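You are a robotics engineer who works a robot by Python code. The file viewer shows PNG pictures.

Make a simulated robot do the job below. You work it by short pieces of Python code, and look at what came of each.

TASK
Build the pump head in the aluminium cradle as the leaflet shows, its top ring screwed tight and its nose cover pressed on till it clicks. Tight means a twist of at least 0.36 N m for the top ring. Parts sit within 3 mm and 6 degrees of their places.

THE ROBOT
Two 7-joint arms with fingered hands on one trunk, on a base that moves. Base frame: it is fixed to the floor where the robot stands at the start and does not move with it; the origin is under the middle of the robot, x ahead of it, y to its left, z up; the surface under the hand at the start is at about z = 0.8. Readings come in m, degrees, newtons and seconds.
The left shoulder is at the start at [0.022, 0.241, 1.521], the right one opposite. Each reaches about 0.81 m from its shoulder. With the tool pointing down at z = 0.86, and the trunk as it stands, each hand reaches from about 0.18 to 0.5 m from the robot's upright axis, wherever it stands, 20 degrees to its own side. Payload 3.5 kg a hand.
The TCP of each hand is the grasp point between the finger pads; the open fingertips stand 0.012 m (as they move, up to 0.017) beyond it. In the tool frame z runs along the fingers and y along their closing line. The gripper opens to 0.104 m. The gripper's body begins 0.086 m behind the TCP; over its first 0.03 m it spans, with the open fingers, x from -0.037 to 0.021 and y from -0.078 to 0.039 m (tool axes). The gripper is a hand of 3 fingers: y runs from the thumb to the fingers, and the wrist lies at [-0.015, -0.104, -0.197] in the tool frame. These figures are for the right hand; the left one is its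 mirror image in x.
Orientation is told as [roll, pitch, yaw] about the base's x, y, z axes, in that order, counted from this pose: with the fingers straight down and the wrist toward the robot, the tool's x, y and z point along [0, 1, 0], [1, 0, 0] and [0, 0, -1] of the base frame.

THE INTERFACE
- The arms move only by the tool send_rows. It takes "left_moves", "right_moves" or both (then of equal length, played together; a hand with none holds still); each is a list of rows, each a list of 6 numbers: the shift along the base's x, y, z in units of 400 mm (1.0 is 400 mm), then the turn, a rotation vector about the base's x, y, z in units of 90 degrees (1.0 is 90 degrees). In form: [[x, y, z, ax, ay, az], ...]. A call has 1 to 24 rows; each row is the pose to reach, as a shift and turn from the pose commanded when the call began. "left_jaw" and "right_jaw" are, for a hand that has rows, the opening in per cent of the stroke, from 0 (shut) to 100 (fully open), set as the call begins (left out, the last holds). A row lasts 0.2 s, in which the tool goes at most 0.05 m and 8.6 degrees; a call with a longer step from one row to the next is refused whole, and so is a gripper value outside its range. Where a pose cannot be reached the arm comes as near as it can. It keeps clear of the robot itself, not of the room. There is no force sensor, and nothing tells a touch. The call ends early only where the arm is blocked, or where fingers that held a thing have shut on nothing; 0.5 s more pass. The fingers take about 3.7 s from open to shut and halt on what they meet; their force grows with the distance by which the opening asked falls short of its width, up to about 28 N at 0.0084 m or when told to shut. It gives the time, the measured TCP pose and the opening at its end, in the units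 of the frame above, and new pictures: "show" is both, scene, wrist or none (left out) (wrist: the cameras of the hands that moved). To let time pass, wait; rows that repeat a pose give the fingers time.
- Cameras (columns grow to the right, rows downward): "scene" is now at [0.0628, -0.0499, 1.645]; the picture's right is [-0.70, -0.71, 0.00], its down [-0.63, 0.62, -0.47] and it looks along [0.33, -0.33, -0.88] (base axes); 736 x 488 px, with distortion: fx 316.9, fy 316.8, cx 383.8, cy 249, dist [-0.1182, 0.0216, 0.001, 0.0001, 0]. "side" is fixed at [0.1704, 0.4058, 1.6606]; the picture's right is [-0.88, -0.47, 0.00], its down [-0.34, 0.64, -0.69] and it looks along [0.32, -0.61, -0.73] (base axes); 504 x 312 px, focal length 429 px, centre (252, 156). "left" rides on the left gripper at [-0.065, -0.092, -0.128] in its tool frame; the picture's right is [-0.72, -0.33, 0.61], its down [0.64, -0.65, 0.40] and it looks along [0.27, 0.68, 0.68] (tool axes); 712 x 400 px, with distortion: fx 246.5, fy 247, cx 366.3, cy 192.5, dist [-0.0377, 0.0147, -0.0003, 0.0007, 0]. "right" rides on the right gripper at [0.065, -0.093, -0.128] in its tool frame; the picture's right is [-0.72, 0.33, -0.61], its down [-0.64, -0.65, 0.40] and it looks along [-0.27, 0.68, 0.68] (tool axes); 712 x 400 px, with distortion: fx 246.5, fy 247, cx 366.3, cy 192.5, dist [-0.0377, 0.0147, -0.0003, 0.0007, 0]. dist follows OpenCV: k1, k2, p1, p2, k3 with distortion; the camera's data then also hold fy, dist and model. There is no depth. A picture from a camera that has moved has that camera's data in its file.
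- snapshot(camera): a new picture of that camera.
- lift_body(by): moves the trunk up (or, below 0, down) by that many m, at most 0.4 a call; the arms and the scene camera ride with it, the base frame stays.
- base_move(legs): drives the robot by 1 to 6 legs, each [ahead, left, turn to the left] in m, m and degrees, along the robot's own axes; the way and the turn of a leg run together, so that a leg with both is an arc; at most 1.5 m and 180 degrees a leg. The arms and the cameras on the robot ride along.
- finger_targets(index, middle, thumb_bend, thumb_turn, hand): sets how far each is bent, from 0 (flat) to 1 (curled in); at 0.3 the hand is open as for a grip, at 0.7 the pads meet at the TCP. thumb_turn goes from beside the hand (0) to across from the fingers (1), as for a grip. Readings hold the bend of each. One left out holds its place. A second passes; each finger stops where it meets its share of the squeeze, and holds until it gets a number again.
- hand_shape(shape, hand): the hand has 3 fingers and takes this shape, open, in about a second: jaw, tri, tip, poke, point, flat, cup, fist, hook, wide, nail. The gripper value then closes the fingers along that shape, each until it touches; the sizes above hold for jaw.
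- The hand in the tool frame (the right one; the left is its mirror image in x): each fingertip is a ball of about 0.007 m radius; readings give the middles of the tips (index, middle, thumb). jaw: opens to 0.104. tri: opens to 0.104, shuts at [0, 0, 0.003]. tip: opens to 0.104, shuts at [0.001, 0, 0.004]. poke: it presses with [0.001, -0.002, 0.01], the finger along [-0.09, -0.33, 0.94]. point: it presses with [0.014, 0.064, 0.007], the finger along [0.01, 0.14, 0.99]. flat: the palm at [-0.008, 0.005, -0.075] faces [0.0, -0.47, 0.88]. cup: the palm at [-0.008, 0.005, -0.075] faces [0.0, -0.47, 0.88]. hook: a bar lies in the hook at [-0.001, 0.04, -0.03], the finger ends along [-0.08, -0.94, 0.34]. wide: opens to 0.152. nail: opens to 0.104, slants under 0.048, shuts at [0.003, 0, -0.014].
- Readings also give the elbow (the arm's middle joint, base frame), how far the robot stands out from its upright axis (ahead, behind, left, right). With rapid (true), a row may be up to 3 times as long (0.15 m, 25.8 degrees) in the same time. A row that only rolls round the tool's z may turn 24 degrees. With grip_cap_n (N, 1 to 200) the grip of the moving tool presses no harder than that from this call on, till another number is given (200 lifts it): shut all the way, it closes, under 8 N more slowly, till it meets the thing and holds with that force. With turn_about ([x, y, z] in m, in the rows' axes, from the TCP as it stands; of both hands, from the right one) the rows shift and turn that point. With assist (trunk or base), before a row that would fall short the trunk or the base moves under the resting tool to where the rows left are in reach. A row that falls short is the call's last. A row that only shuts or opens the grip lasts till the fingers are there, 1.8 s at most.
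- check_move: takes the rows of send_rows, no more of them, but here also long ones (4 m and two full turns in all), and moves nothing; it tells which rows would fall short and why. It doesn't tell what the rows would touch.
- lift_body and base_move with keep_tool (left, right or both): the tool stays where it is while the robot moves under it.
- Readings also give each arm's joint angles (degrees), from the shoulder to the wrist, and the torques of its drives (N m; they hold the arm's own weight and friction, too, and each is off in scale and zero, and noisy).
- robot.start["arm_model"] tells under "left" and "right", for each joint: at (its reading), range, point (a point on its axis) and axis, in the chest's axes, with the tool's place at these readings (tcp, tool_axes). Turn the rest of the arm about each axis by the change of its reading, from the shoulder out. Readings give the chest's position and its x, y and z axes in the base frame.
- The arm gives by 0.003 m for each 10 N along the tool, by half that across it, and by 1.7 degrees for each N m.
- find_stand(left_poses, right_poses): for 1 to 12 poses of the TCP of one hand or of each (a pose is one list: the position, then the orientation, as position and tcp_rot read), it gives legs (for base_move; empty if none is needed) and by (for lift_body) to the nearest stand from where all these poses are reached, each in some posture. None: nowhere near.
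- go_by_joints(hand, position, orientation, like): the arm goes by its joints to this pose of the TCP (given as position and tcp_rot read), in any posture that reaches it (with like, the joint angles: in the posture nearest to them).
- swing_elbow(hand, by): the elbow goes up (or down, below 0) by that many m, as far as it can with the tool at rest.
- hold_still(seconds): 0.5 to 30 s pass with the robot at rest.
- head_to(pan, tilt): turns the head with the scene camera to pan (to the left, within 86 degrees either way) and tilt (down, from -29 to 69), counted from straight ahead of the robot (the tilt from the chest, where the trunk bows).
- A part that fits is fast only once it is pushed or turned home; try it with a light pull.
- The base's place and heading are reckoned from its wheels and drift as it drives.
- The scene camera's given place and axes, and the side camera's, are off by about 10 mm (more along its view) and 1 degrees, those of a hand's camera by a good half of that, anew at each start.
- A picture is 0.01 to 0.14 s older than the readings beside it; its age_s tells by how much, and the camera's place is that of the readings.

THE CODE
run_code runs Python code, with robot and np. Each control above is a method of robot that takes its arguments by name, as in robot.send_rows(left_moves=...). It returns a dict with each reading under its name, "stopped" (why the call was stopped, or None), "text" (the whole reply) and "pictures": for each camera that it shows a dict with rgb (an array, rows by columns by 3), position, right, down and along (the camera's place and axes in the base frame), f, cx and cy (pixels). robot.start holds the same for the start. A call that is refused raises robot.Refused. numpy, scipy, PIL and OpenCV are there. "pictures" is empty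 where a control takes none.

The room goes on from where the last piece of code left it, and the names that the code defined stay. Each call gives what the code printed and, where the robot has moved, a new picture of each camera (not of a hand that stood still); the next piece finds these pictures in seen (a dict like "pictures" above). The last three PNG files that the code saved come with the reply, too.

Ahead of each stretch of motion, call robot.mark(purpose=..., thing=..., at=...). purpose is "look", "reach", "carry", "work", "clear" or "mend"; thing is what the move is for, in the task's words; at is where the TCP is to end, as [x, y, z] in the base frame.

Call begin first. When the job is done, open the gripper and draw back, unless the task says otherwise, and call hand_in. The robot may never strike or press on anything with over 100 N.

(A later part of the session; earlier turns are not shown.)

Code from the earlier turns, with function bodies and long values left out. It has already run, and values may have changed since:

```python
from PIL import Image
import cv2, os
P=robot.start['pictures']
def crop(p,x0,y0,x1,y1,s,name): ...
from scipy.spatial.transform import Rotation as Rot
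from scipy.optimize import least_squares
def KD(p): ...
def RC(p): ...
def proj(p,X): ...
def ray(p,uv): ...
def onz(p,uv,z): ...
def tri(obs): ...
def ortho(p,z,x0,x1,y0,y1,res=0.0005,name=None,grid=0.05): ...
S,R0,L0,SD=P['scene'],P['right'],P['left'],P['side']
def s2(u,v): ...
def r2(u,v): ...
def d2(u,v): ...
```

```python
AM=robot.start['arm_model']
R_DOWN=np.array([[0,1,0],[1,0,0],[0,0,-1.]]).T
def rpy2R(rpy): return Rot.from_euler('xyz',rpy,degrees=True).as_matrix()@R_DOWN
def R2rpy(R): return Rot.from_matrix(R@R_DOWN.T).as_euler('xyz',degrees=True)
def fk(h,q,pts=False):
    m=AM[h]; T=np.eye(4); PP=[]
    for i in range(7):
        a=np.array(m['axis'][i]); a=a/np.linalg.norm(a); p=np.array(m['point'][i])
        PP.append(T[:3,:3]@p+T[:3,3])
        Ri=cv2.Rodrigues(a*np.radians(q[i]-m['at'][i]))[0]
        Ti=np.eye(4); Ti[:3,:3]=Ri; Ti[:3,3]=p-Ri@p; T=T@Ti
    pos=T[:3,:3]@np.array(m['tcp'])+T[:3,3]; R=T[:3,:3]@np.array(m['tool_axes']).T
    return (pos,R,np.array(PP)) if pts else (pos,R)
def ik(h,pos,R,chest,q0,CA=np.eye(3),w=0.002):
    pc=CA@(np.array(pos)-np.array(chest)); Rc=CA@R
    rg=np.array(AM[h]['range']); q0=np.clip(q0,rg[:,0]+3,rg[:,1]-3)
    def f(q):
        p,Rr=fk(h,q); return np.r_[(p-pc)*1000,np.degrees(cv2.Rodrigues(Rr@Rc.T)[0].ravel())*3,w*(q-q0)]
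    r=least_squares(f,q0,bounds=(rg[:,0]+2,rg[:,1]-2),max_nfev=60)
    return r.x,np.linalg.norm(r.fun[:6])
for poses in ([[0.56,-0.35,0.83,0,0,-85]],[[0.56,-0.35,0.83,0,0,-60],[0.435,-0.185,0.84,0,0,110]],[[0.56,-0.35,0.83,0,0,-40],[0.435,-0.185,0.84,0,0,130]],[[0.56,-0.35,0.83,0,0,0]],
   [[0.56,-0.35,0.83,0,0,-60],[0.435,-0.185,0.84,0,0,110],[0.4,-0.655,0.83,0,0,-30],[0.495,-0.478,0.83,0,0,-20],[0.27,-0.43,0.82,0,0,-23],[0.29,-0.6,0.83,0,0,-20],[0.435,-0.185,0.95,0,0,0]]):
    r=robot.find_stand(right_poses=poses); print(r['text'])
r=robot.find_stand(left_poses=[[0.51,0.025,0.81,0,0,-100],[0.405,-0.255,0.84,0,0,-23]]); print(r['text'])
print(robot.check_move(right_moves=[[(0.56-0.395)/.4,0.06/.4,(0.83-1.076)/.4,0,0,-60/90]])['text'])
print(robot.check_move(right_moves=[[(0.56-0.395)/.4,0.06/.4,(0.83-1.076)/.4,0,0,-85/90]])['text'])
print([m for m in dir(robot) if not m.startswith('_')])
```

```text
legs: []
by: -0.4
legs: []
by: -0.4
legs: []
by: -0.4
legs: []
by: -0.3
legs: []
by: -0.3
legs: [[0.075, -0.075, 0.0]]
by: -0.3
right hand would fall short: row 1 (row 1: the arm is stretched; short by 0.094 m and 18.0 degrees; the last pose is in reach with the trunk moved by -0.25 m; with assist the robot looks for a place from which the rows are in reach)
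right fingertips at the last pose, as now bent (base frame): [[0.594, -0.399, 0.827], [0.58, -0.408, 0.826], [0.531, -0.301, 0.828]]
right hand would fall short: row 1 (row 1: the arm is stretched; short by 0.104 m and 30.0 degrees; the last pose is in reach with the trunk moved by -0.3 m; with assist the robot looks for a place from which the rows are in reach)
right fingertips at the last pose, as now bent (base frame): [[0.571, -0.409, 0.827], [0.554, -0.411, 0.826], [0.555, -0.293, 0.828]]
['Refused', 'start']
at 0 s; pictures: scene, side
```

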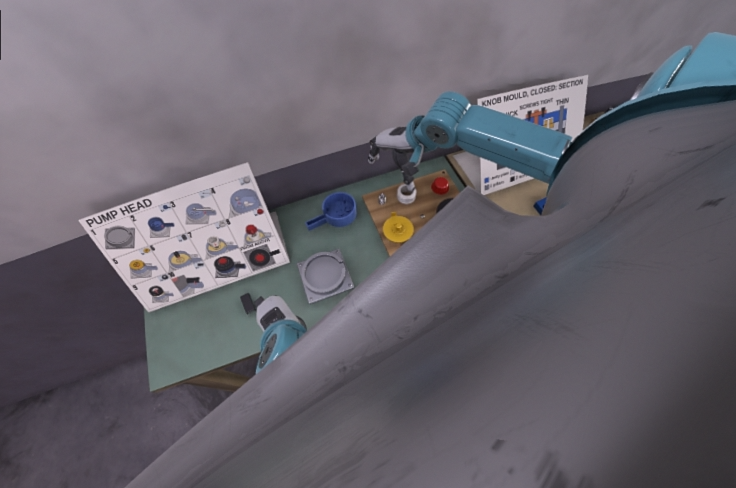

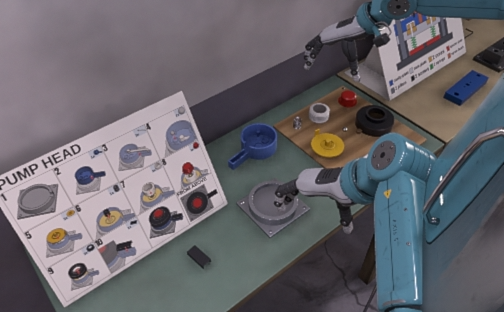

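```python
def iks(h,pos,rpy,chest,n=6,q0=None,seed=0):
    rs=np.random.RandomState(seed); out=[]
    rg=np.array(AM[h]['range']); R=rpy2R(rpy) if np.size(rpy)==3 else rpy
    for i in range(n):
        q=np.array(AM[h]['at'] if q0 is None else q0)+(rs.randn(7)*30 if i else 0)
        q,e=ik(h,pos,R,chest,q)
        out.append((e,q,np.min(np.minimum(q-rg[:,0],rg[:,1]-q))))
    ok=[o for o in out if o[0]<1]
    return max(ok,key=lambda o:o[2]) if ok else min(out,key=lambda o:o[0])
import time
t=time.time()
for cz in (1.27,1.22,1.17):
    ch=[0.001,0,cz]; print('chest',cz)
    for h,nm,pos,rpy in [('left','keep',[0.2816,-0.0388,1.0477],[0,0,0]),('right','keep',[0.3953,-0.4108,1.0763],[0,0,0]),
        ('right','body-13',[0.56,-0.35,0.835],[0,0,-13]),('right','body-40',[0.56,-0.35,0.835],[0,0,-40]),('right','body-60',[0.56,-0.35,0.835],[0,0,-60]),('right','body-85',[0.56,-0.35,0.835],[0,0,-85]),('right','body60',[0.56,-0.35,0.835],[0,0,60]),
        ('right','cr157',[0.435,-0.185,0.85],[0,0,157]),('right','cr130',[0.435,-0.185,0.85],[0,0,130]),('right','cr110',[0.435,-0.185,0.85],[0,0,110]),('right','cr-130',[0.435,-0.185,0.85],[0,0,-130]),
        ('right','red',[0.4,-0.655,0.83],[0,0,-30]),('right','tube',[0.27,-0.43,0.82],[0,0,-23]),('right','above',[0.435,-0.185,0.98],[0,0,0]),('right','cover',[0.51,0.025,0.81],[0,0,78]),
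        ('left','cover',[0.51,0.025,0.81],[0,0,-102]),('left','nose',[0.405,-0.255,0.84],[0,0,-23])]:
        e,q,m=iks(h,pos,rpy,ch,4)
        print(' ',h,nm,round(e,1),q.round(0),round(m),(fk(h,q,1)[2][3]+ch).round(2))
print(time.time()-t)
```

```text
chest 1.27
  left keep 0.0 [  85.    1.  -92.  128.   53. -112.  120.] 3 [0.32 0.22 1.24]
  right keep 0.0 [  1.  70.  14. 123.  63. -80.  27.] 21 [ 0.05 -0.53  1.17]
  right body-13 0.0 [ 34.  35. -36.  71.  24. -55.  36.] 58 [ 0.18 -0.4   1.07]
  right body-40 0.0 [ 37.  29. -38.  69.   9. -70.  66.] 45 [ 0.2  -0.37  1.06]
  right body-60 0.0 [ 48.  28. -56.  60.  15. -79.  91.] 36 [ 0.24 -0.36  1.09]
  right body-85 0.0 [ 59.  18. -70.  38.  28. -84. 111.] 31 [ 0.28 -0.31  1.13]
  right body60 5.3 [ 60.  24. -35.  11.  84. -66. -93.] 9 [ 0.28 -0.35  1.15]
  right cr157 0.0 [  64.   17.  -83.   41.  101.  -97. -134.] 18 [ 0.29 -0.3   1.14]
  right cr130 0.0 [  58.   27.  -73.   55.  102.  -86. -109.] 29 [ 0.26 -0.35  1.13]
  right cr110 0.0 [ 47.  32. -56.  67.  91. -81. -89.] 34 [ 0.23 -0.38  1.1 ]
  right cr-130 9.7 [  61.    8.  -80.   49.   60. -113.  170.] 2 [ 0.29 -0.26  1.13]
  right red 0.0 [  8.  64. -19.  61.  59. -34.  19.] 59 [ 0.07 -0.51  1.13]
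  right tube 0.0 [-34.  22.  21. 121.  17. -58.  21.] 23 [-0.11 -0.36  1.03]
  right above 0.0 [ 33.  37. -41. 124.  24. -94.  51.] 20 [ 0.18 -0.41  1.07]
  right cover 0.0 [ 54.  -2. -65.  34.  83. -50. -61.] 21 [ 0.27 -0.21  1.1 ]
  left cover 10.2 [  61.   -6.  -71.   11.  103.  -65. -100.] 9 [0.29 0.18 1.14]
  left nose 29.5 [ 50. -21. -90.  54.  16. -55.  69.] 2 [0.23 0.11 1.1 ]
chest 1.22
  left keep 0.0 [  95.    1.  -88.  128.   65. -110.  122.] 5 [0.32 0.22 1.25]
  right keep 0.0 [ 11.  75.  11. 122.  70. -84.  28.] 22 [ 0.06 -0.53  1.15]
  right body-13 0.0 [ 35.  38. -34.  79.  27. -63.  36.] 52 [ 0.18 -0.41  1.03]
  right body-40 0.0 [ 42.  35. -44.  77.  16. -77.  69.] 38 [ 0.21 -0.39  1.04]
  right body-60 0.0 [ 37.  15. -18.  69. -12. -88.  68.] 27 [ 0.22 -0.31  1.  ]
  right body-85 0.0 [ 46.   5. -10.  51. -26. -95.  86.] 20 [ 0.26 -0.26  1.03]
  right body60 0.0 [ 56.  31. -35.  33.  82. -72. -78.] 31 [ 0.26 -0.38  1.09]
  right cr157 0.0 [  68.   22.  -81.   53.  103. -100. -127.] 15 [ 0.29 -0.33  1.11]
  right cr130 0.0 [  61.   31.  -72.   64.  104.  -89. -102.] 26 [ 0.26 -0.37  1.1 ]
  right cr110 0.0 [ 50.  35. -55.  75.  94. -84. -83.] 31 [ 0.23 -0.39  1.07]
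  right cr-130 22.1 [  72.    9.  -95.   51.   79. -113.  170.] 2 [ 0.31 -0.26  1.12]
  right red 0.0 [  1.  68.  -9.  71.  58. -41.  22.] 67 [ 0.05 -0.52  1.1 ]
  right tube 0.0 [-33.  22.  27. 130.  21. -69.  19.] 14 [-0.11 -0.37  0.97]
  right above 0.0 [ 51.  45. -54. 126.  37. -94.  61.] 18 [ 0.21 -0.44  1.09]
  right cover 0.0 [ 56.   5. -65.  50.  78. -55. -48.] 28 [ 0.28 -0.24  1.06]
  left cover 0.0 [ 64.  -0. -71.  25. 100. -70. -90.] 23 [0.3  0.21 1.1 ]
  left nose 23.1 [ 57. -21. -90.  60.  23. -62.  69.] 2 [0.25 0.11 1.07]
chest 1.17
  left keep 0.0 [ 106.    2.  -84.  126.   76. -106.  121.] 9 [0.31 0.22 1.26]
  right keep 0.0 [  5.  94.  14. 119.  84. -72.  32.] 25 [ 0.05 -0.54  1.2 ]
  right body-13 0.0 [ 38.  40. -32.  85.  29. -71.  36.] 44 [ 0.19 -0.42  0.99]
  right body-40 0.0 [ 41.  33. -35.  83.  14. -86.  62.] 29 [ 0.21 -0.39  0.99]
  right body-60 0.0 [ 48.  30. -42.  75.  12. -96.  82.] 19 [ 0.24 -0.37  1.  ]
  right body-85 0.0 [  47.    6.   -9.   59.  -27. -102.   81.] 13 [ 0.26 -0.27  0.99]
  right body60 0.0 [ 61.  40. -53.  45.  97. -70. -69.] 43 [ 0.24 -0.42  1.07]
  right cr157 0.0 [  75.   26.  -86.   60.  110. -101. -122.] 14 [ 0.3  -0.34  1.1 ]
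  right cr130 0.0 [ 65.  34. -71.  70. 106. -92. -97.] 23 [ 0.27 -0.39  1.07]
  right cr110 0.0 [ 55.  38. -57.  80.  98. -86. -77.] 29 [ 0.24 -0.41  1.04]
  right cr-130 13.0 [ 102.    2. -145.   65.  129.  -88.  170.] 2 [ 0.32 -0.23  1.21]
  right red 0.0 [ -4.  65.   9.  77.  54. -53.  18.] 62 [ 0.04 -0.52  1.05]
  right tube 0.0 [-31.  24.  32. 137.  25. -79.  19.] 7 [-0.09 -0.38  0.93]
  right above 0.0 [ 67.  48. -62. 127.  49. -94.  67.] 17 [ 0.23 -0.45  1.1 ]
  right cover 0.0 [ 63.  10. -73.  59.  84. -55. -39.] 33 [ 0.29 -0.26  1.04]
  left cover 0.0 [ 65.   6. -66.  42.  94. -74. -78.] 29 [0.3  0.25 1.05]
  left nose 19.5 [ 65. -21. -90.  64.  30. -68.  70.] 2 [0.27 0.11 1.05]
8.041975736618042
at 0 s; pictures: none, as the robot has not moved
```

```python
LOG=[]   # (tag, readings, pictures)
LOG.append(('start',robot.start,P))
def brief(r,h=('right',)):
    s='t=%s stopped=%s'%(r.get('time_s'),r.get('stopped'))
    for a in h: s+='\n %s pos %s rot %s w %s q %s\n   tips %s bend %s\n   tq %s'%(a,r[a+'_position'],r[a+'_tcp_rot'],r[a+'_grip_width'],r[a+'_joint angles'],r[a+'_fingertips'],r[a+'_bend'],r[a+'_joint torques'])
    s+='\n chest %s base %s'%(r['chest position'],r['robot x, y, heading'])
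    print(s)
robot.mark(purpose='reach',thing='blue pump body',at=[0.395,-0.411,1.076])
r=robot.lift_body(by=-0.28,keep_tool='both')
print(r['text']); last=r
```

```text
time_s: 0.9
left_position: [0.2814, -0.0387, 1.0479]
left_tcp_rot: [0.0, 0.0, -0.1]
left_grip_width: 0.1033
left_shape: jaw
left_bend: [0.3, 0.3, 0.3, 0.97]
left_fingertips: [[-0.0062, 0.058, 0.0028], [0.0115, 0.0595, 0.0047], [-0.0003, -0.059, 0.0018]]
left_joint angles: [8.1, 4.0, -67.5, 103.5, -25.3, -88.1, 66.0]
left_joint torques: [4.29, -5.81, 1.47, 6.78, -0.57, 0.32, 0.12]
left_elbow: [0.0705, 0.236, 1.2129]
left hand out of reach, approached as far as the arm can: row 1
right_position: [0.3952, -0.4109, 1.0767]
right_tcp_rot: [0.0, 0.0, 0.0]
right_grip_width: 0.1037
right_shape: jaw
right_bend: [0.3, 0.3, 0.3, 0.97]
right_fingertips: [[0.0063, 0.0571, 0.0029], [-0.0113, 0.0587, 0.004], [-0.0002, -0.0584, 0.002]]
right_joint angles: [-9.5, 49.6, -4.3, 103.7, 37.3, -50.3, 17.1]
right_joint torques: [3.84, 11.52, 5.22, 4.32, -0.1, 0.59, -0.21]
right_elbow: [0.0197, -0.468, 1.3114]
trunk travel left (down, up): [-0.604, 0.15]
robot x, y, heading: [-0.0013, 0.0015, -0.1]
stands out: [0.471, 0.24, 0.305, 0.541]
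chest position: [0.0025, 0.0007, 1.511]
chest axes: [[1.0, 0.0, -0.0051], [0.0, 1.0, 0.0], [0.0051, 0.0, 1.0]]
head pan, tilt: [-44.5, 62.1]
at 1 s; pictures: scene, side
```

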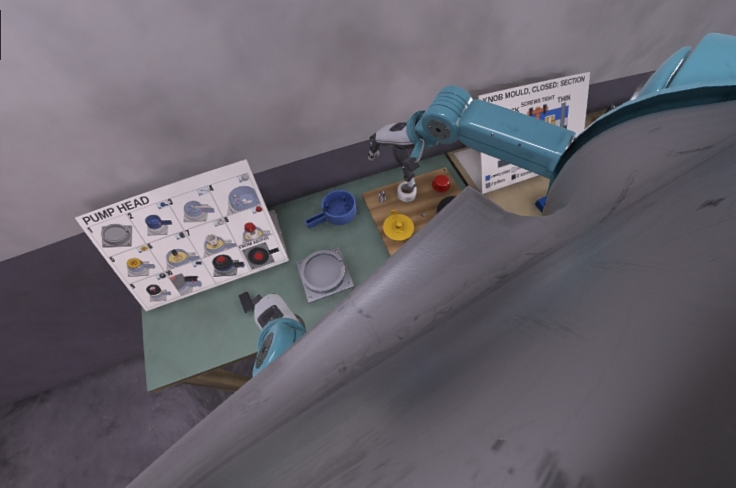

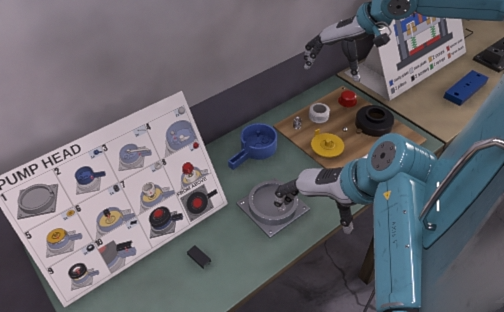

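```python
def toolR(r,h): return rpy2R(r[h+'_tcp_rot'])
CAMT={}
for h in ('left','right'):
    Rt=toolR(robot.start,h); p=P[h]
    CAMT[h]=(Rt.T@(p['position']-np.array(robot.start[h+'_position'])), RC(p)@Rt)
    print(h,CAMT[h])
def vcam(h,pos,R):
    t,Rc=CAMT[h]; M=Rc@R.T
    d={k:P[h][k] for k in ('f','fy','cx','cy','dist')}
    d.update(position=np.array(pos)+R@t,right=M[0],down=M[1],along=M[2]); return d
tgt=np.array([0.435,-0.185,0.86])
for rpy,pos in [([0,0,-50],[0.47,0.06,0.92]),([0,-15,-50],[0.48,0.04,0.94]),([-15,-15,-45],[0.48,0.06,0.93]),([-20,-10,-40],[0.47,0.06,0.92]),([-10,-20,-50],[0.48,0.05,0.94])]:
    R=rpy2R(rpy); c=vcam('left',pos,R)
    d=tgt-c['position']
    print(rpy,pos,'cam',c['position'],'d',np.linalg.norm(d).round(3),'az',np.degrees(np.arctan2(d[1],d[0])).round(),'el',np.degrees(np.arcsin(d[2]/np.linalg.norm(d))).round(),proj(c,[tgt,tgt+[0,0,0.1],tgt+[0.06,0,0.05],[0.51,0.025,0.8]]).round().tolist())
    print('   tips',(np.array([[0,0.07,0],[0,-0.065,0],[0.015,-0.104,-0.197]])@R.T+pos).round(3).tolist())
    for cz,dz in ((1.511,0.11),(1.40,0),(1.24,0)):
        e,q,m=iks('left',np.array(pos)+[0,0,dz],rpy,[0.002,0,cz],4); print('   ',round(e,1),q.round(),round(m))
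```

```text
left (array([-0.0649, -0.0932, -0.1279]), array([[-0.7202, -0.3253,  0.6128],
       [ 0.6392, -0.6546,  0.4037],
       [ 0.2698,  0.6824,  0.6793]]))
right (array([ 0.0656, -0.091 , -0.1282]), array([[-0.7181,  0.3277, -0.614 ],
       [-0.6421, -0.6521,  0.403 ],
       [-0.2684,  0.6836,  0.6787]]))
[0, 0, -50] [0.47, 0.06, 0.92] cam [0.3604 0.0897 1.0479] d 0.341 az -75.0 el -33.0 [[471.0, 41.0], [432.0, -56.0], [402.0, 29.0], [411.0, 237.0]]
   tips [[0.515, 0.006, 0.92], [0.428, 0.11, 0.92], [0.415, 0.149, 1.117]]
    0.0 [ 37.  22. -61.  76.  47. -45.  -7.] 45
    0.0 [ 37.  22. -61.  76.  47. -45.  -7.] 45
    0.0 [ 45.  26. -51.  99.  49. -70.   3.] 45
[0, -15, -50] [0.48, 0.04, 0.94] cam [0.3512 0.0926 1.0394] d 0.341 az -73.0 el -32.0 [[508.0, 93.0], [466.0, 14.0], [439.0, 84.0], [442.0, 288.0]]
   tips [[0.523, -0.012, 0.958], [0.44, 0.088, 0.923], [0.394, 0.166, 1.103]]
    0.0 [ 32.  24. -58.  80.  49. -30. -12.] 47
    0.0 [ 32.  24. -58.  80.  49. -30. -12.] 47
    0.0 [ 29.  18. -32. 104.  42. -66. -10.] 40
[-15, -15, -45] [0.48, 0.06, 0.93] cam [0.3698 0.1284 1.0414] d 0.368 az -78.0 el -30.0 [[509.0, 119.0], [493.0, 37.0], [451.0, 95.0], [417.0, 281.0]]
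   tips [[0.528, 0.012, 0.948], [0.436, 0.104, 0.913], [0.421, 0.211, 1.083]]
    0.0 [ 33.  24. -54.  69.  83. -32. -35.] 47
    0.0 [ 32.  24. -53.  69.  82. -33. -35.] 47
    0.0 [ 32.  25. -34.  96.  62. -59.  -9.] 48
[-20, -10, -40] [0.47, 0.06, 0.92] cam [0.3697 0.1217 1.044 ] d 0.364 az -78.0 el -30.0 [[507.0, 117.0], [503.0, 30.0], [453.0, 86.0], [396.0, 268.0]]
   tips [[0.523, 0.016, 0.932], [0.421, 0.101, 0.909], [0.42, 0.208, 1.079]]
    0.0 [ 32.  24. -54.  68.  79. -34. -25.] 47
    0.0 [ 32.  24. -54.  69.  79. -35. -25.] 47
    0.0 [ 32.  25. -35.  96.  60. -62.  -1.] 48
[-10, -20, -50] [0.48, 0.05, 0.94] cam [0.3616 0.1262 1.0371] d 0.366 az -77.0 el -29.0 [[505.0, 128.0], [476.0, 53.0], [445.0, 111.0], [430.0, 301.0]]
   tips [[0.522, -0.0, 0.964], [0.441, 0.097, 0.918], [0.413, 0.206, 1.084]]
    0.0 [ 33.  26. -58.  72.  88. -27. -43.] 49
    0.0 [ 34.  26. -59.  72.  88. -26. -42.] 49
    0.0 [ 29.  23. -31.  99.  61. -58. -16.] 45
at 1 s; pictures: none, as the robot has not moved
```

```python
CMD={h:[np.array(last[h+'_position'],float),rpy2R([0,0,0])] for h in ('left','right')}
def rv(R): return Rot.from_matrix(R).as_rotvec()
def Rv(v): return Rot.from_rotvec(v).as_matrix()
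def Rz(a): return Rv([0,0,np.radians(a)])
def asR(o): return rpy2R(o) if np.size(o)==3 else (rpy2R([0,0,o]) if np.size(o)==1 else np.array(o))
def plan(h,wps,v=0.04,w=7.5,n=None,smooth=0.25,ease=0.6,start=None):
    p0,R0_=CMD[h] if start is None else start
    Ps=[p0];Rs=[R0_];c=[0]
    for wp in wps:
        p=np.array(wp[0],float); R=Rs[-1] if wp[1] is None else asR(wp[1]); vv=wp[2] if len(wp)>2 else v
        c.append(c[-1]+max(np.linalg.norm(p-Ps[-1])/vv,np.degrees(np.linalg.norm(rv(R@Rs[-1].T)))/w,1e-3)); Ps.append(p);Rs.append(R)
    c=np.array(c)
    def at(s):
        s=np.clip(s,0,c[-1]); i=min(np.searchsorted(c,s,side='right')-1,len(c)-2); u=(s-c[i])/(c[i+1]-c[i])
        return Ps[i]+u*(Ps[i+1]-Ps[i]),Rv(u*rv(Rs[i+1]@Rs[i].T))@Rs[i]
    N=n or int(np.ceil(c[-1]+(2*(1-ease) if c[-1]>1.5 else 0)))
    st=np.ones(N)
    if N>2: st[0]=st[-1]=ease
    ss=np.cumsum(st)/st.sum()*c[-1]; out=[]
    for s in ss:
        d=min(smooth*4,s,c[-1]-s) if len(wps)>1 else 0
        p=np.mean([at(s+d*k)[0] for k in np.linspace(-1,1,7)],0)
        out.append((p,at(s)[1]))
    return out
def rows_of(h,path):
    p0,R0_=CMD[h]; rows=[]; prev=np.zeros(3)
    for p,R in path:
        v=rv(R@R0_.T); a=np.linalg.norm(v)
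        if a>1e-6:
            v2=v/a*(a-2*np.pi)
            if np.linalg.norm(v2-prev)<np.linalg.norm(v-prev): v=v2
        prev=v
        rows.append([float(x) for x in np.r_[(p-p0)/0.4,np.degrees(v)/90]])
    return rows
def run(h,path,jaw=None,tag='',show='both',quiet=False,**kw):
    global last
    a={h+'_moves':rows_of(h,path),'show':show}
    if jaw is not None: a[h+'_jaw']=float(jaw)
    r=robot.send_rows(**a,**kw); last=r
    short=[l for l in r['text'].split('\n') if 'reach' in l or 'short' in l or 'block' in l or 'stop' in l]
    if r['stopped'] or short:
        print('!!!',r['stopped'],short); CMD[h]=[np.array(r[h+'_position']),toolR(r,h)]
    else: CMD[h]=[path[-1][0].copy(),path[-1][1].copy()]
    LOG.append((tag,r,dict(r['pictures'])))
    if not quiet:
        print('LOG',len(LOG)-1,tag,'rows',len(path),'cmd',CMD[h][0],R2rpy(CMD[h][1]).round(1),'err mm',((np.array(r[h+'_position'])-CMD[h][0])*1000).round(1)); brief(r,(h,))
    return r
def check(h,path): print(robot.check_move(**{h+'_moves':rows_of(h,path)})['text'])
def snap(*cams):
    for c in cams:
        r=robot.snapshot(camera=c); LOG[-1][2].update(r['pictures'])
    return LOG[-1][2]
path=plan('left',[([0.475,0.03,1.04],[-12,-20,-48])])
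check('left',path)
robot.mark(purpose='clear',thing='left hand out of the way of the cradle',at=[0.475,0.03,0.94])
run('left',path,tag='left aside');
```

```text
every row is in reach
left fingertips at the last pose, as now bent (base frame): [[0.507, -0.015, 1.058], [0.52, -0.006, 1.054], [0.438, 0.071, 1.018]]
LOG 1 left aside rows 9 cmd [0.475 0.03  1.04 ] [-12. -20. -48.] err mm [-0.6  0.6  1. ]
t=3.3 stopped=None
 left pos [0.4744, 0.0306, 1.041] rot [-12.2, -20.1, -48.0] w 0.1033 q [62.8, 25.2, -113.5, 69.9, 53.8, 8.9, 31.7]
   tips [[-0.0062, 0.058, 0.0028], [0.0115, 0.0595, 0.0047], [-0.0003, -0.059, 0.0018]] bend [0.3, 0.3, 0.3, 0.97]
   tq [11.92, -0.35, 7.09, 1.72, 0.0, 0.55, 0.11]
 chest [0.0025, 0.0008, 1.5109] base [-0.0013, 0.0015, -0.1]
at 3 s; pictures: scene, left, side
```

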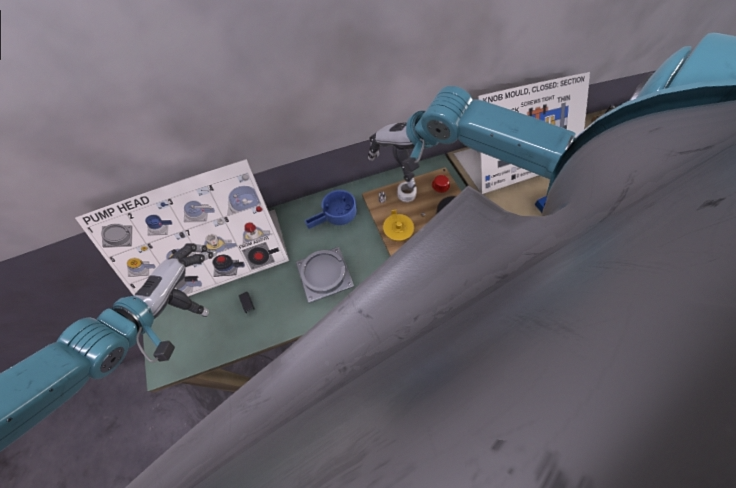

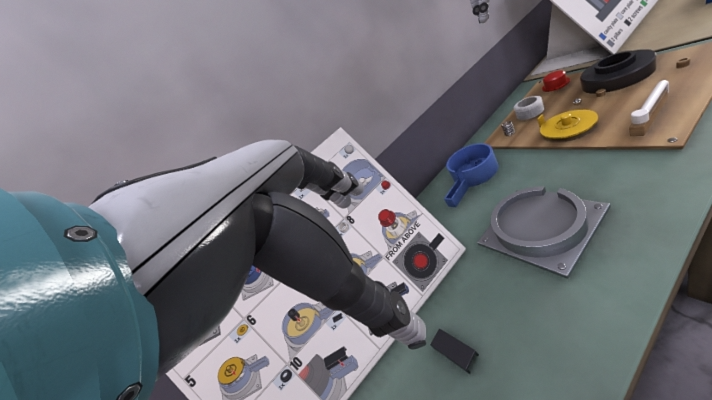

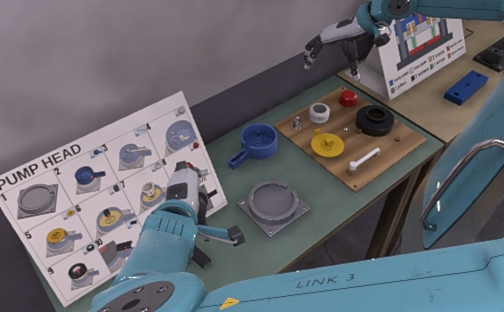

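```python
snap('right')
L1=LOG[1][2]['left']
print(LOG[1][2].keys())
robot.mark(purpose='reach',thing='blue pump body',at=[0.395,-0.411,0.976])
r=robot.lift_body(by=-0.10); brief(r,('left','right'))
r=robot.lift_body(by=-0.17,keep_tool='both'); print(r['text']); last=r
LOG.append(('low',r,{})); snap('left','right','scene','side')
crop(L1,490,30,712,170,6,'a.png')
crop(L1,180,270,400,400,6,'b.png')
```

```text
dict_keys(['scene', 'left', 'right'])
t=5.1 stopped=None
 left pos [0.475, 0.029, 0.9414] rot [-12.2, -20.0, -48.0] w 0.1033 q [60.0, 27.3, -106.7, 71.8, 34.9, 5.5, 45.4]
   tips [[-0.0062, 0.058, 0.0028], [0.0115, 0.0595, 0.0047], [-0.0003, -0.059, 0.0018]] bend [0.3, 0.3, 0.3, 0.97]
   tq [11.5, 0.06, 6.53, 1.64, 0.15, 0.63, 0.06]
 right pos [0.3945, -0.4117, 0.9757] rot [0.0, 0.0, 0.0] w 0.1037 q [-10.2, 51.0, -4.2, 104.9, 37.2, -49.4, 18.8]
   tips [[0.0063, 0.0571, 0.0029], [-0.0113, 0.0587, 0.004], [-0.0002, -0.0584, 0.002]] bend [0.3, 0.3, 0.3, 0.97]
   tq [3.62, 11.57, 5.27, 4.26, -0.2, 0.59, -0.21]
 chest [0.0071, -0.0005, 1.4108] base [-0.0013, 0.0015, -0.1]
time_s: 8.2
left_position: [0.4748, 0.029, 0.941]
left_tcp_rot: [-12.1, -20.0, -48.0]
left_grip_width: 0.1033
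left_shape: jaw
left_bend: [0.3, 0.3, 0.3, 0.97]
left_fingertips: [[-0.0062, 0.058, 0.0028], [0.0115, 0.0595, 0.0047], [-0.0003, -0.059, 0.0018]]
left_joint angles: [81.1, 42.8, -102.2, 107.9, 43.3, -17.0, 46.4]
left_joint torques: [10.66, 0.04, 8.56, 1.58, -0.12, 0.61, 0.07]
left_elbow: [0.2845, 0.423, 1.1735]
right_position: [0.3949, -0.4116, 0.9756]
right_tcp_rot: [0.0, 0.0, 0.1]
right_grip_width: 0.1034
right_shape: jaw
right_bend: [0.3, 0.3, 0.3, 0.97]
right_fingertips: [[0.0063, 0.0571, 0.0029], [-0.0113, 0.0587, 0.004], [-0.0002, -0.0584, 0.002]]
right_joint angles: [-18.5, 64.7, 24.7, 127.9, 54.7, -69.0, 26.3]
right_joint torques: [2.55, 11.52, 5.91, 2.31, -0.3, 0.54, -0.18]
right_elbow: [0.0309, -0.5149, 1.1221]
trunk travel left (down, up): [-0.334, 0.42]
robot x, y, heading: [-0.0013, 0.0015, -0.1]
stands out: [0.535, 0.24, 0.492, 0.592]
chest position: [0.0357, 0.0003, 1.243]
chest axes: [[0.995, 0.0, -0.0998], [0.0, 1.0, 0.0], [0.0998, 0.0, 0.995]]
head pan, tilt: [-44.5, 62.1]
at 8 s; pictures: scene, right, left, side, a.png, b.png
```

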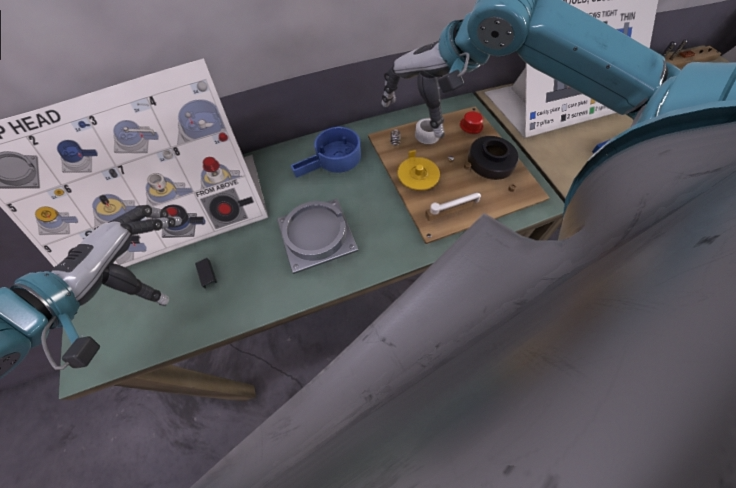

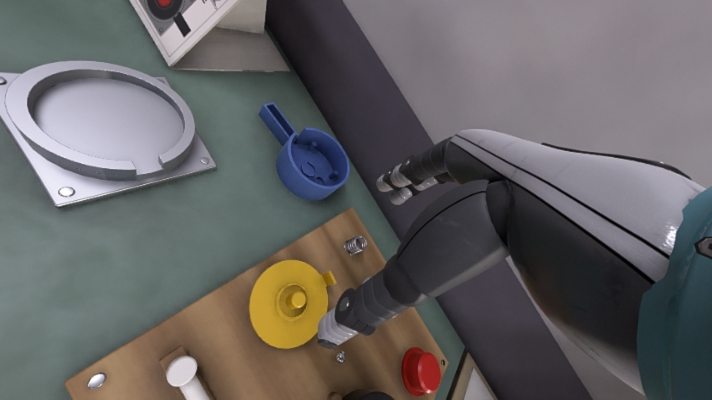

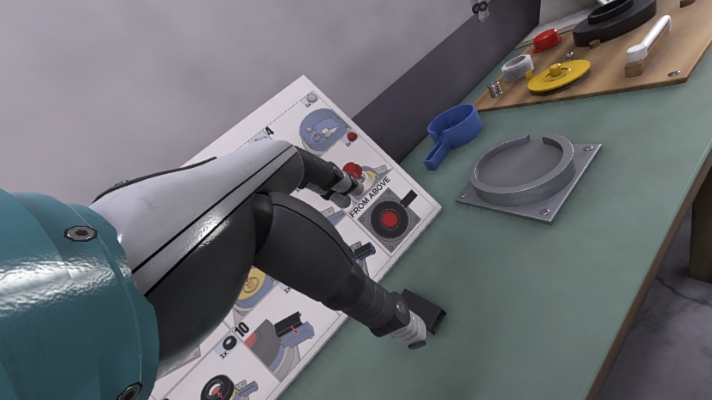

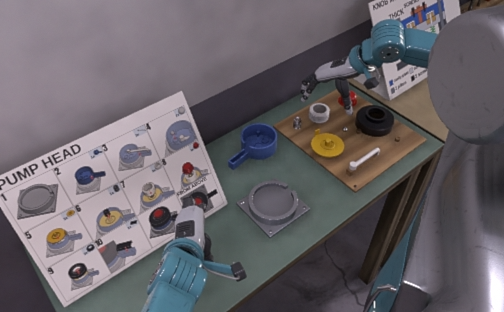

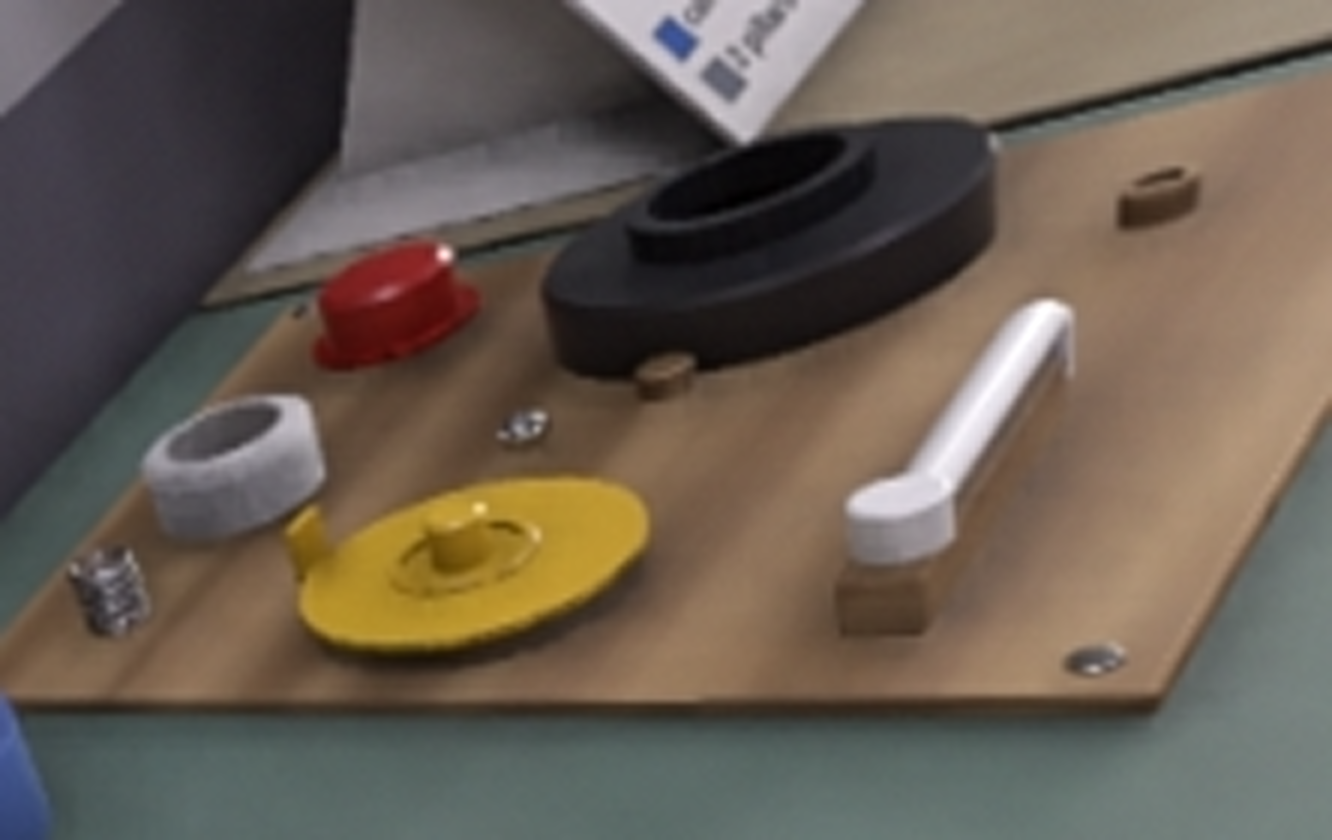

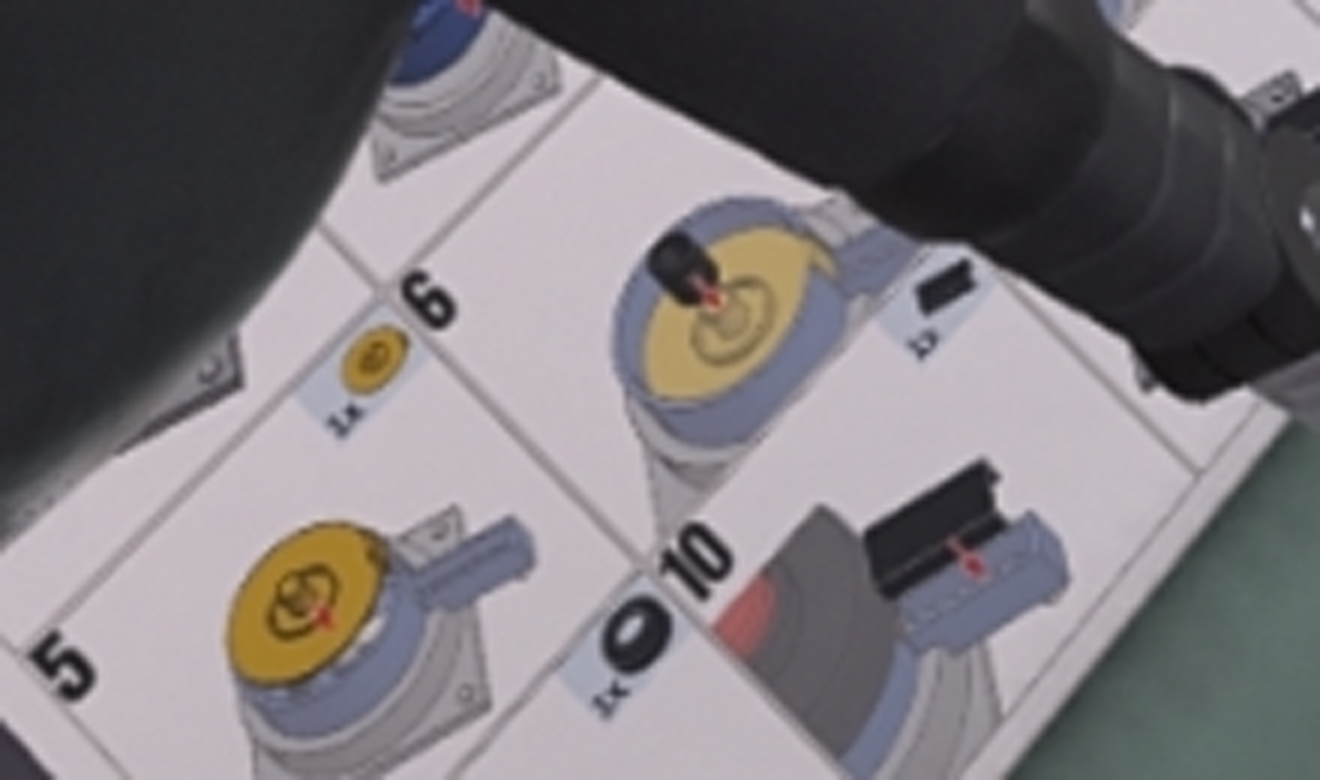

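```python
for h in ('left','right'): CMD[h]=[np.array(last[h+'_position']),toolR(last,h)]
def pic(i,c):
    p=dict(LOG[i][2][c]); p['cam']=c; p['i']=i; return p
# camera place in the tool frame from the readings, per picture
for i,c in [(0,'right'),(1,'right'),(2,'right'),(0,'left'),(1,'left'),(2,'left')]:
    rr=LOG[i][1]; Rt=toolR(rr,c); p=pic(i,c)
    print(i,c,Rt.T@(p['position']-np.array(rr[c+'_position'])),np.degrees(rv(RC(p)@Rt@CAMT[c][1].T)).round(2))
PT={(0,'right'):dict(nl=(20,140),nr=(80,238),fr=(202.4,197.6),fl=(160,125),A=(321.6,226),B=(89,369.5),C=(404,359.6),s1=(110,368),s2=(398.5,359),ball=(302.4,352.6),lc=(165,114.5),red=(160,58)),
(2,'right'):dict(nr=(56,205),fr=(216,166),fl=(163,77),A=(353.5,207.5),B=(65.5,383),C=(449,364),s1=(96.5,381),s2=(442.5,362.5),ball=(340.5,356.5),lc=(170,66)),
(0,'left'):dict(nl=(468,201),nr=(560,171),fr=(526,111),lc=(442,144),red=(398.5,140),A=(574,11)),
(1,'left'):dict(nl=(567,276),nr=(610,203),fl=(477,242),lc=(466,248),red=(421.5,262),B=(682.5,146),s1=(672,139.5),ball=(577,101)),
(2,'left'):dict(nl=(551,221),nr=(602,144),fl=(456,199),lc=(442,207),red=(389.5,220),B=(687,81),s1=(674,73.5),ball=(570,55)),
(2,'scene'):dict(nl=(293,272),nr=(358,249),fr=(336,199),fl=(277,219),A=(369,136),B=(426,241),C=(474,107),D=(550,197),ball=(451,158.5),lc=(267,217),red=(226,209)),
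(0,'scene'):dict(nl=s2(172,1072),nr=s2(482,958),fr=s2(378,692),fl=s2(84,792),A=s2(545,322),C=s2(1118,137),ball=s2(963,463),lc=(289.7,261.5),red=(259.3,257.5)),
(0,'side'):dict(nl=(270.1,236.3),nr=(309.6,207.4),fl=(236.5,202.3),A=(273.3,125),C=(342.6,85),B=(355.5,191),D=(426,139),ball=(345,128.7),lc=(227.5,203),red=(197,203))}
CAL={c:np.zeros(6) for c in ('left','right','scene','side')}
def cal(p,C=None):
    d=(C or CAL)[p['cam']]; M=RC(p); q=dict(p)
    q['position']=np.array(p['position'])+M.T@d[:3]/1000; M2=Rv(np.radians(d[3:]))@M
    q['right'],q['down'],q['along']=M2; return q
def cp(i,c): return cal(pic(i,c))
names=sorted({k for v in PT.values() for k in v})
X0=np.array([tri([(pic(*k),v[n]) for k,v in PT.items() if n in v])[0] for n in names])
cams=list(CAL)
def f(x):
    C={c:x[6*i:6*i+6] for i,c in enumerate(cams)}; X=x[24:].reshape(-1,3)/1000; res=[]
    for k,v in PT.items():
        res.append(((proj(cal(pic(*k),C),X[[names.index(n) for n in v]])-np.array(list(v.values())))/0.5).ravel())
    for c in cams:
        s=1 if c in('scene','side') else 0.55
        res.append(C[c]/np.array([7,7,10,.7,.7,.7])/s)
    return np.concatenate(res)
sol=least_squares(f,np.r_[np.zeros(24),X0.ravel()*1000],loss='soft_l1')
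cov=np.sqrt(np.diag(np.linalg.inv(sol.jac.T@sol.jac)))
for i,c in enumerate(cams): CAL[c]=sol.x[6*i:6*i+6]; print(c,CAL[c].round(2),cov[6*i:6*i+6].round(2))
XP=dict(zip(names,sol.x[24:].reshape(-1,3)/1000))
for n,s in zip(names,cov[24:].reshape(-1,3)): print(n,XP[n],s.round(1))
print(np.sqrt(np.mean(sol.fun**2))*0.5)
```

```text
0 right [ 0.0656 -0.091  -0.1282] [0. 0. 0.]
1 right [ 0.0653 -0.0911 -0.1282] [-0.04  0.06 -0.07]
2 right [ 0.0667 -0.0916 -0.1299] [ 0.14 -0.03 -0.04]
0 left [-0.0649 -0.0932 -0.1279] [0. 0. 0.]
1 left [-0.0647 -0.091  -0.1298] [-0.12  0.01 -0.07]
2 left [-0.0637 -0.0932 -0.1286] [-0.16  0.03 -0.22]
left [-4.33  1.48 -9.67 -0.17  0.09 -0.16] [3.19 2.36 2.11 0.22 0.21 0.2 ]
right [ 0.26  1.3  -0.03 -0.04  0.26  0.97] [2.09 2.79 1.81 0.2  0.16 0.22]
scene [ 4.4   7.18 18.5  -0.07 -0.44 -0.2 ] [2.77 3.04 3.68 0.16 0.17 0.26]
side [-2.56 -1.73 -3.8  -0.13 -0.13  0.05] [5.63 5.09 5.74 0.26 0.29 0.29]
A [ 0.5561 -0.4534  0.8035] [2.6 2.4 3.9]
B [ 0.2595 -0.3289  0.8033] [1.7 1.4 3.5]
C [ 0.4361 -0.7218  0.8143] [3.5 5.9 5.9]
D [ 0.1424 -0.6378  0.779 ] [ 3.  20.8 19.5]
ball [ 0.3616 -0.5254  0.8166] [2.  2.1 3.6]
fl [ 0.5123 -0.1537  0.8028] [1.6 1.6 3.3]
fr [ 0.4643 -0.2729  0.7988] [1.9 1.4 3.8]
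lc [ 0.5326 -0.1423  0.8001] [1.6 1.6 3.3]
nl [ 0.3942 -0.1039  0.802 ] [1.6 1.3 3.2]
nr [ 0.3434 -0.2234  0.8048] [1.5 1.2 3.2]
red [ 0.5812 -0.0839  0.8386] [1.8 1.8 3.3]
s1 [ 0.2661 -0.3428  0.8075] [1.7 1.5 3.4]
s2 [ 0.4312 -0.7078  0.8137] [3.5 6.1 6.2]
0.5220561244582018
at 8 s; pictures: none, as the robot has not moved
```

```python
def circ(c,r,t=None,n=90,R=None):
    t=np.linspace(0,360,n) if t is None else np.asarray(t); t=np.radians(t)
    X=np.c_[r*np.cos(t),r*np.sin(t),np.zeros(len(t))]
    if R is not None: X=X@R.T
    return X+np.array(c)
def view(p,box,s,curves=(),pts=(),name=None,gamma=1,uvpts=(),ticks=True,alpha=0.7):
    x0,y0,x1,y1=[int(round(b)) for b in box]
    M=np.array([[s,0,-s*x0+(s-1)/2],[0,s,-s*y0+(s-1)/2]])
    im=p['rgb']
    if gamma!=1: im=(255*(im/255.)**gamma).astype(np.uint8)
    im=cv2.warpAffine(im,M,(int((x1-x0)*s),int((y1-y0)*s)),flags=cv2.INTER_CUBIC)
    T=lambda uv:(np.atleast_2d(uv)-[x0,y0])*s+(s-1)/2
    cols=[(0,255,0),(255,0,255),(0,255,255),(255,128,0),(255,0,0),(255,255,0)]
    ov=im.copy()
    for i,c in enumerate(curves):
        uv=T(proj(p,c)); cv2.polylines(ov,[np.round(uv*16).astype(np.int32)],False,cols[i%6],1,cv2.LINE_AA,4)
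    im=cv2.addWeighted(im,1-alpha,ov,alpha,0)
    for i,X in enumerate(pts):
        u=T(proj(p,X))[0]; cv2.drawMarker(im,(int(round(u[0])),int(round(u[1]))),cols[i%6],cv2.MARKER_CROSS,11,1)
    for u in uvpts:
        u=T(np.array(u))[0]; cv2.circle(im,(int(round(u[0])),int(round(u[1]))),1,(255,0,0),-1)
    if ticks:
        st=10 if s>=4 else 20
        for u in range(int(np.ceil(x0/st))*st,x1,st):
            c=int(round(T([u,0])[0,0])); cv2.line(im,(c,0),(c,6),(255,255,0),1); cv2.putText(im,str(u),(c-12,18),0,0.35,(255,255,0),1)
        for v in range(int(np.ceil(y0/st))*st,y1,st):
            c=int(round(T([0,v])[0,1])); cv2.line(im,(0,c),(6,c),(255,255,0),1); cv2.putText(im,str(v),(8,c+4),0,0.35,(255,255,0),1)
    if name: Image.fromarray(im).save(name)
    return im
def around(p,X,m): 
    u=proj(p,X)[0]; return (u[0]-m,u[1]-m,u[0]+m,u[1]+m)
def mont(ims,name,cols=2):
    H=max(i.shape[0] for i in ims); W=max(i.shape[1] for i in ims); rows=-(-len(ims)//cols)
    o=np.zeros((H*rows,W*cols,3),np.uint8)
    for k,i in enumerate(ims): o[k//cols*H:k//cols*H+i.shape[0],k%cols*W:k%cols*W+i.shape[1]]=i
    Image.fromarray(o).save(name)
def sph(p,c,r):
    d=np.array(c)-p['position']; d/=np.linalg.norm(d); a=np.cross(d,[0.1,0.2,1]); a/=np.linalg.norm(a); b=np.cross(d,a)
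    return circ(c,r,R=np.c_[a,b,d])
def tipsW(i,h):
    rr=LOG[i][1]; return np.array(rr[h+'_fingertips'])@toolR(rr,h).T+rr[h+'_position']
ims=[]
for h in ('right','left'):
    p=cp(2,h); T_=tipsW(2,h)
    for k in (0,2): ims.append(view(p,around(p,T_[k],40),7,[sph(p,t,0.007) for t in T_],gamma=0.8))
mont(ims,'a.png')
view(cp(2,'right'),(0,40,370,220),4,name='b.png')
view(cp(2,'scene'),(90,55,270,235),7,name='c.png');
```

```text
at 8 s; pictures: a.png, b.png, c.png
```

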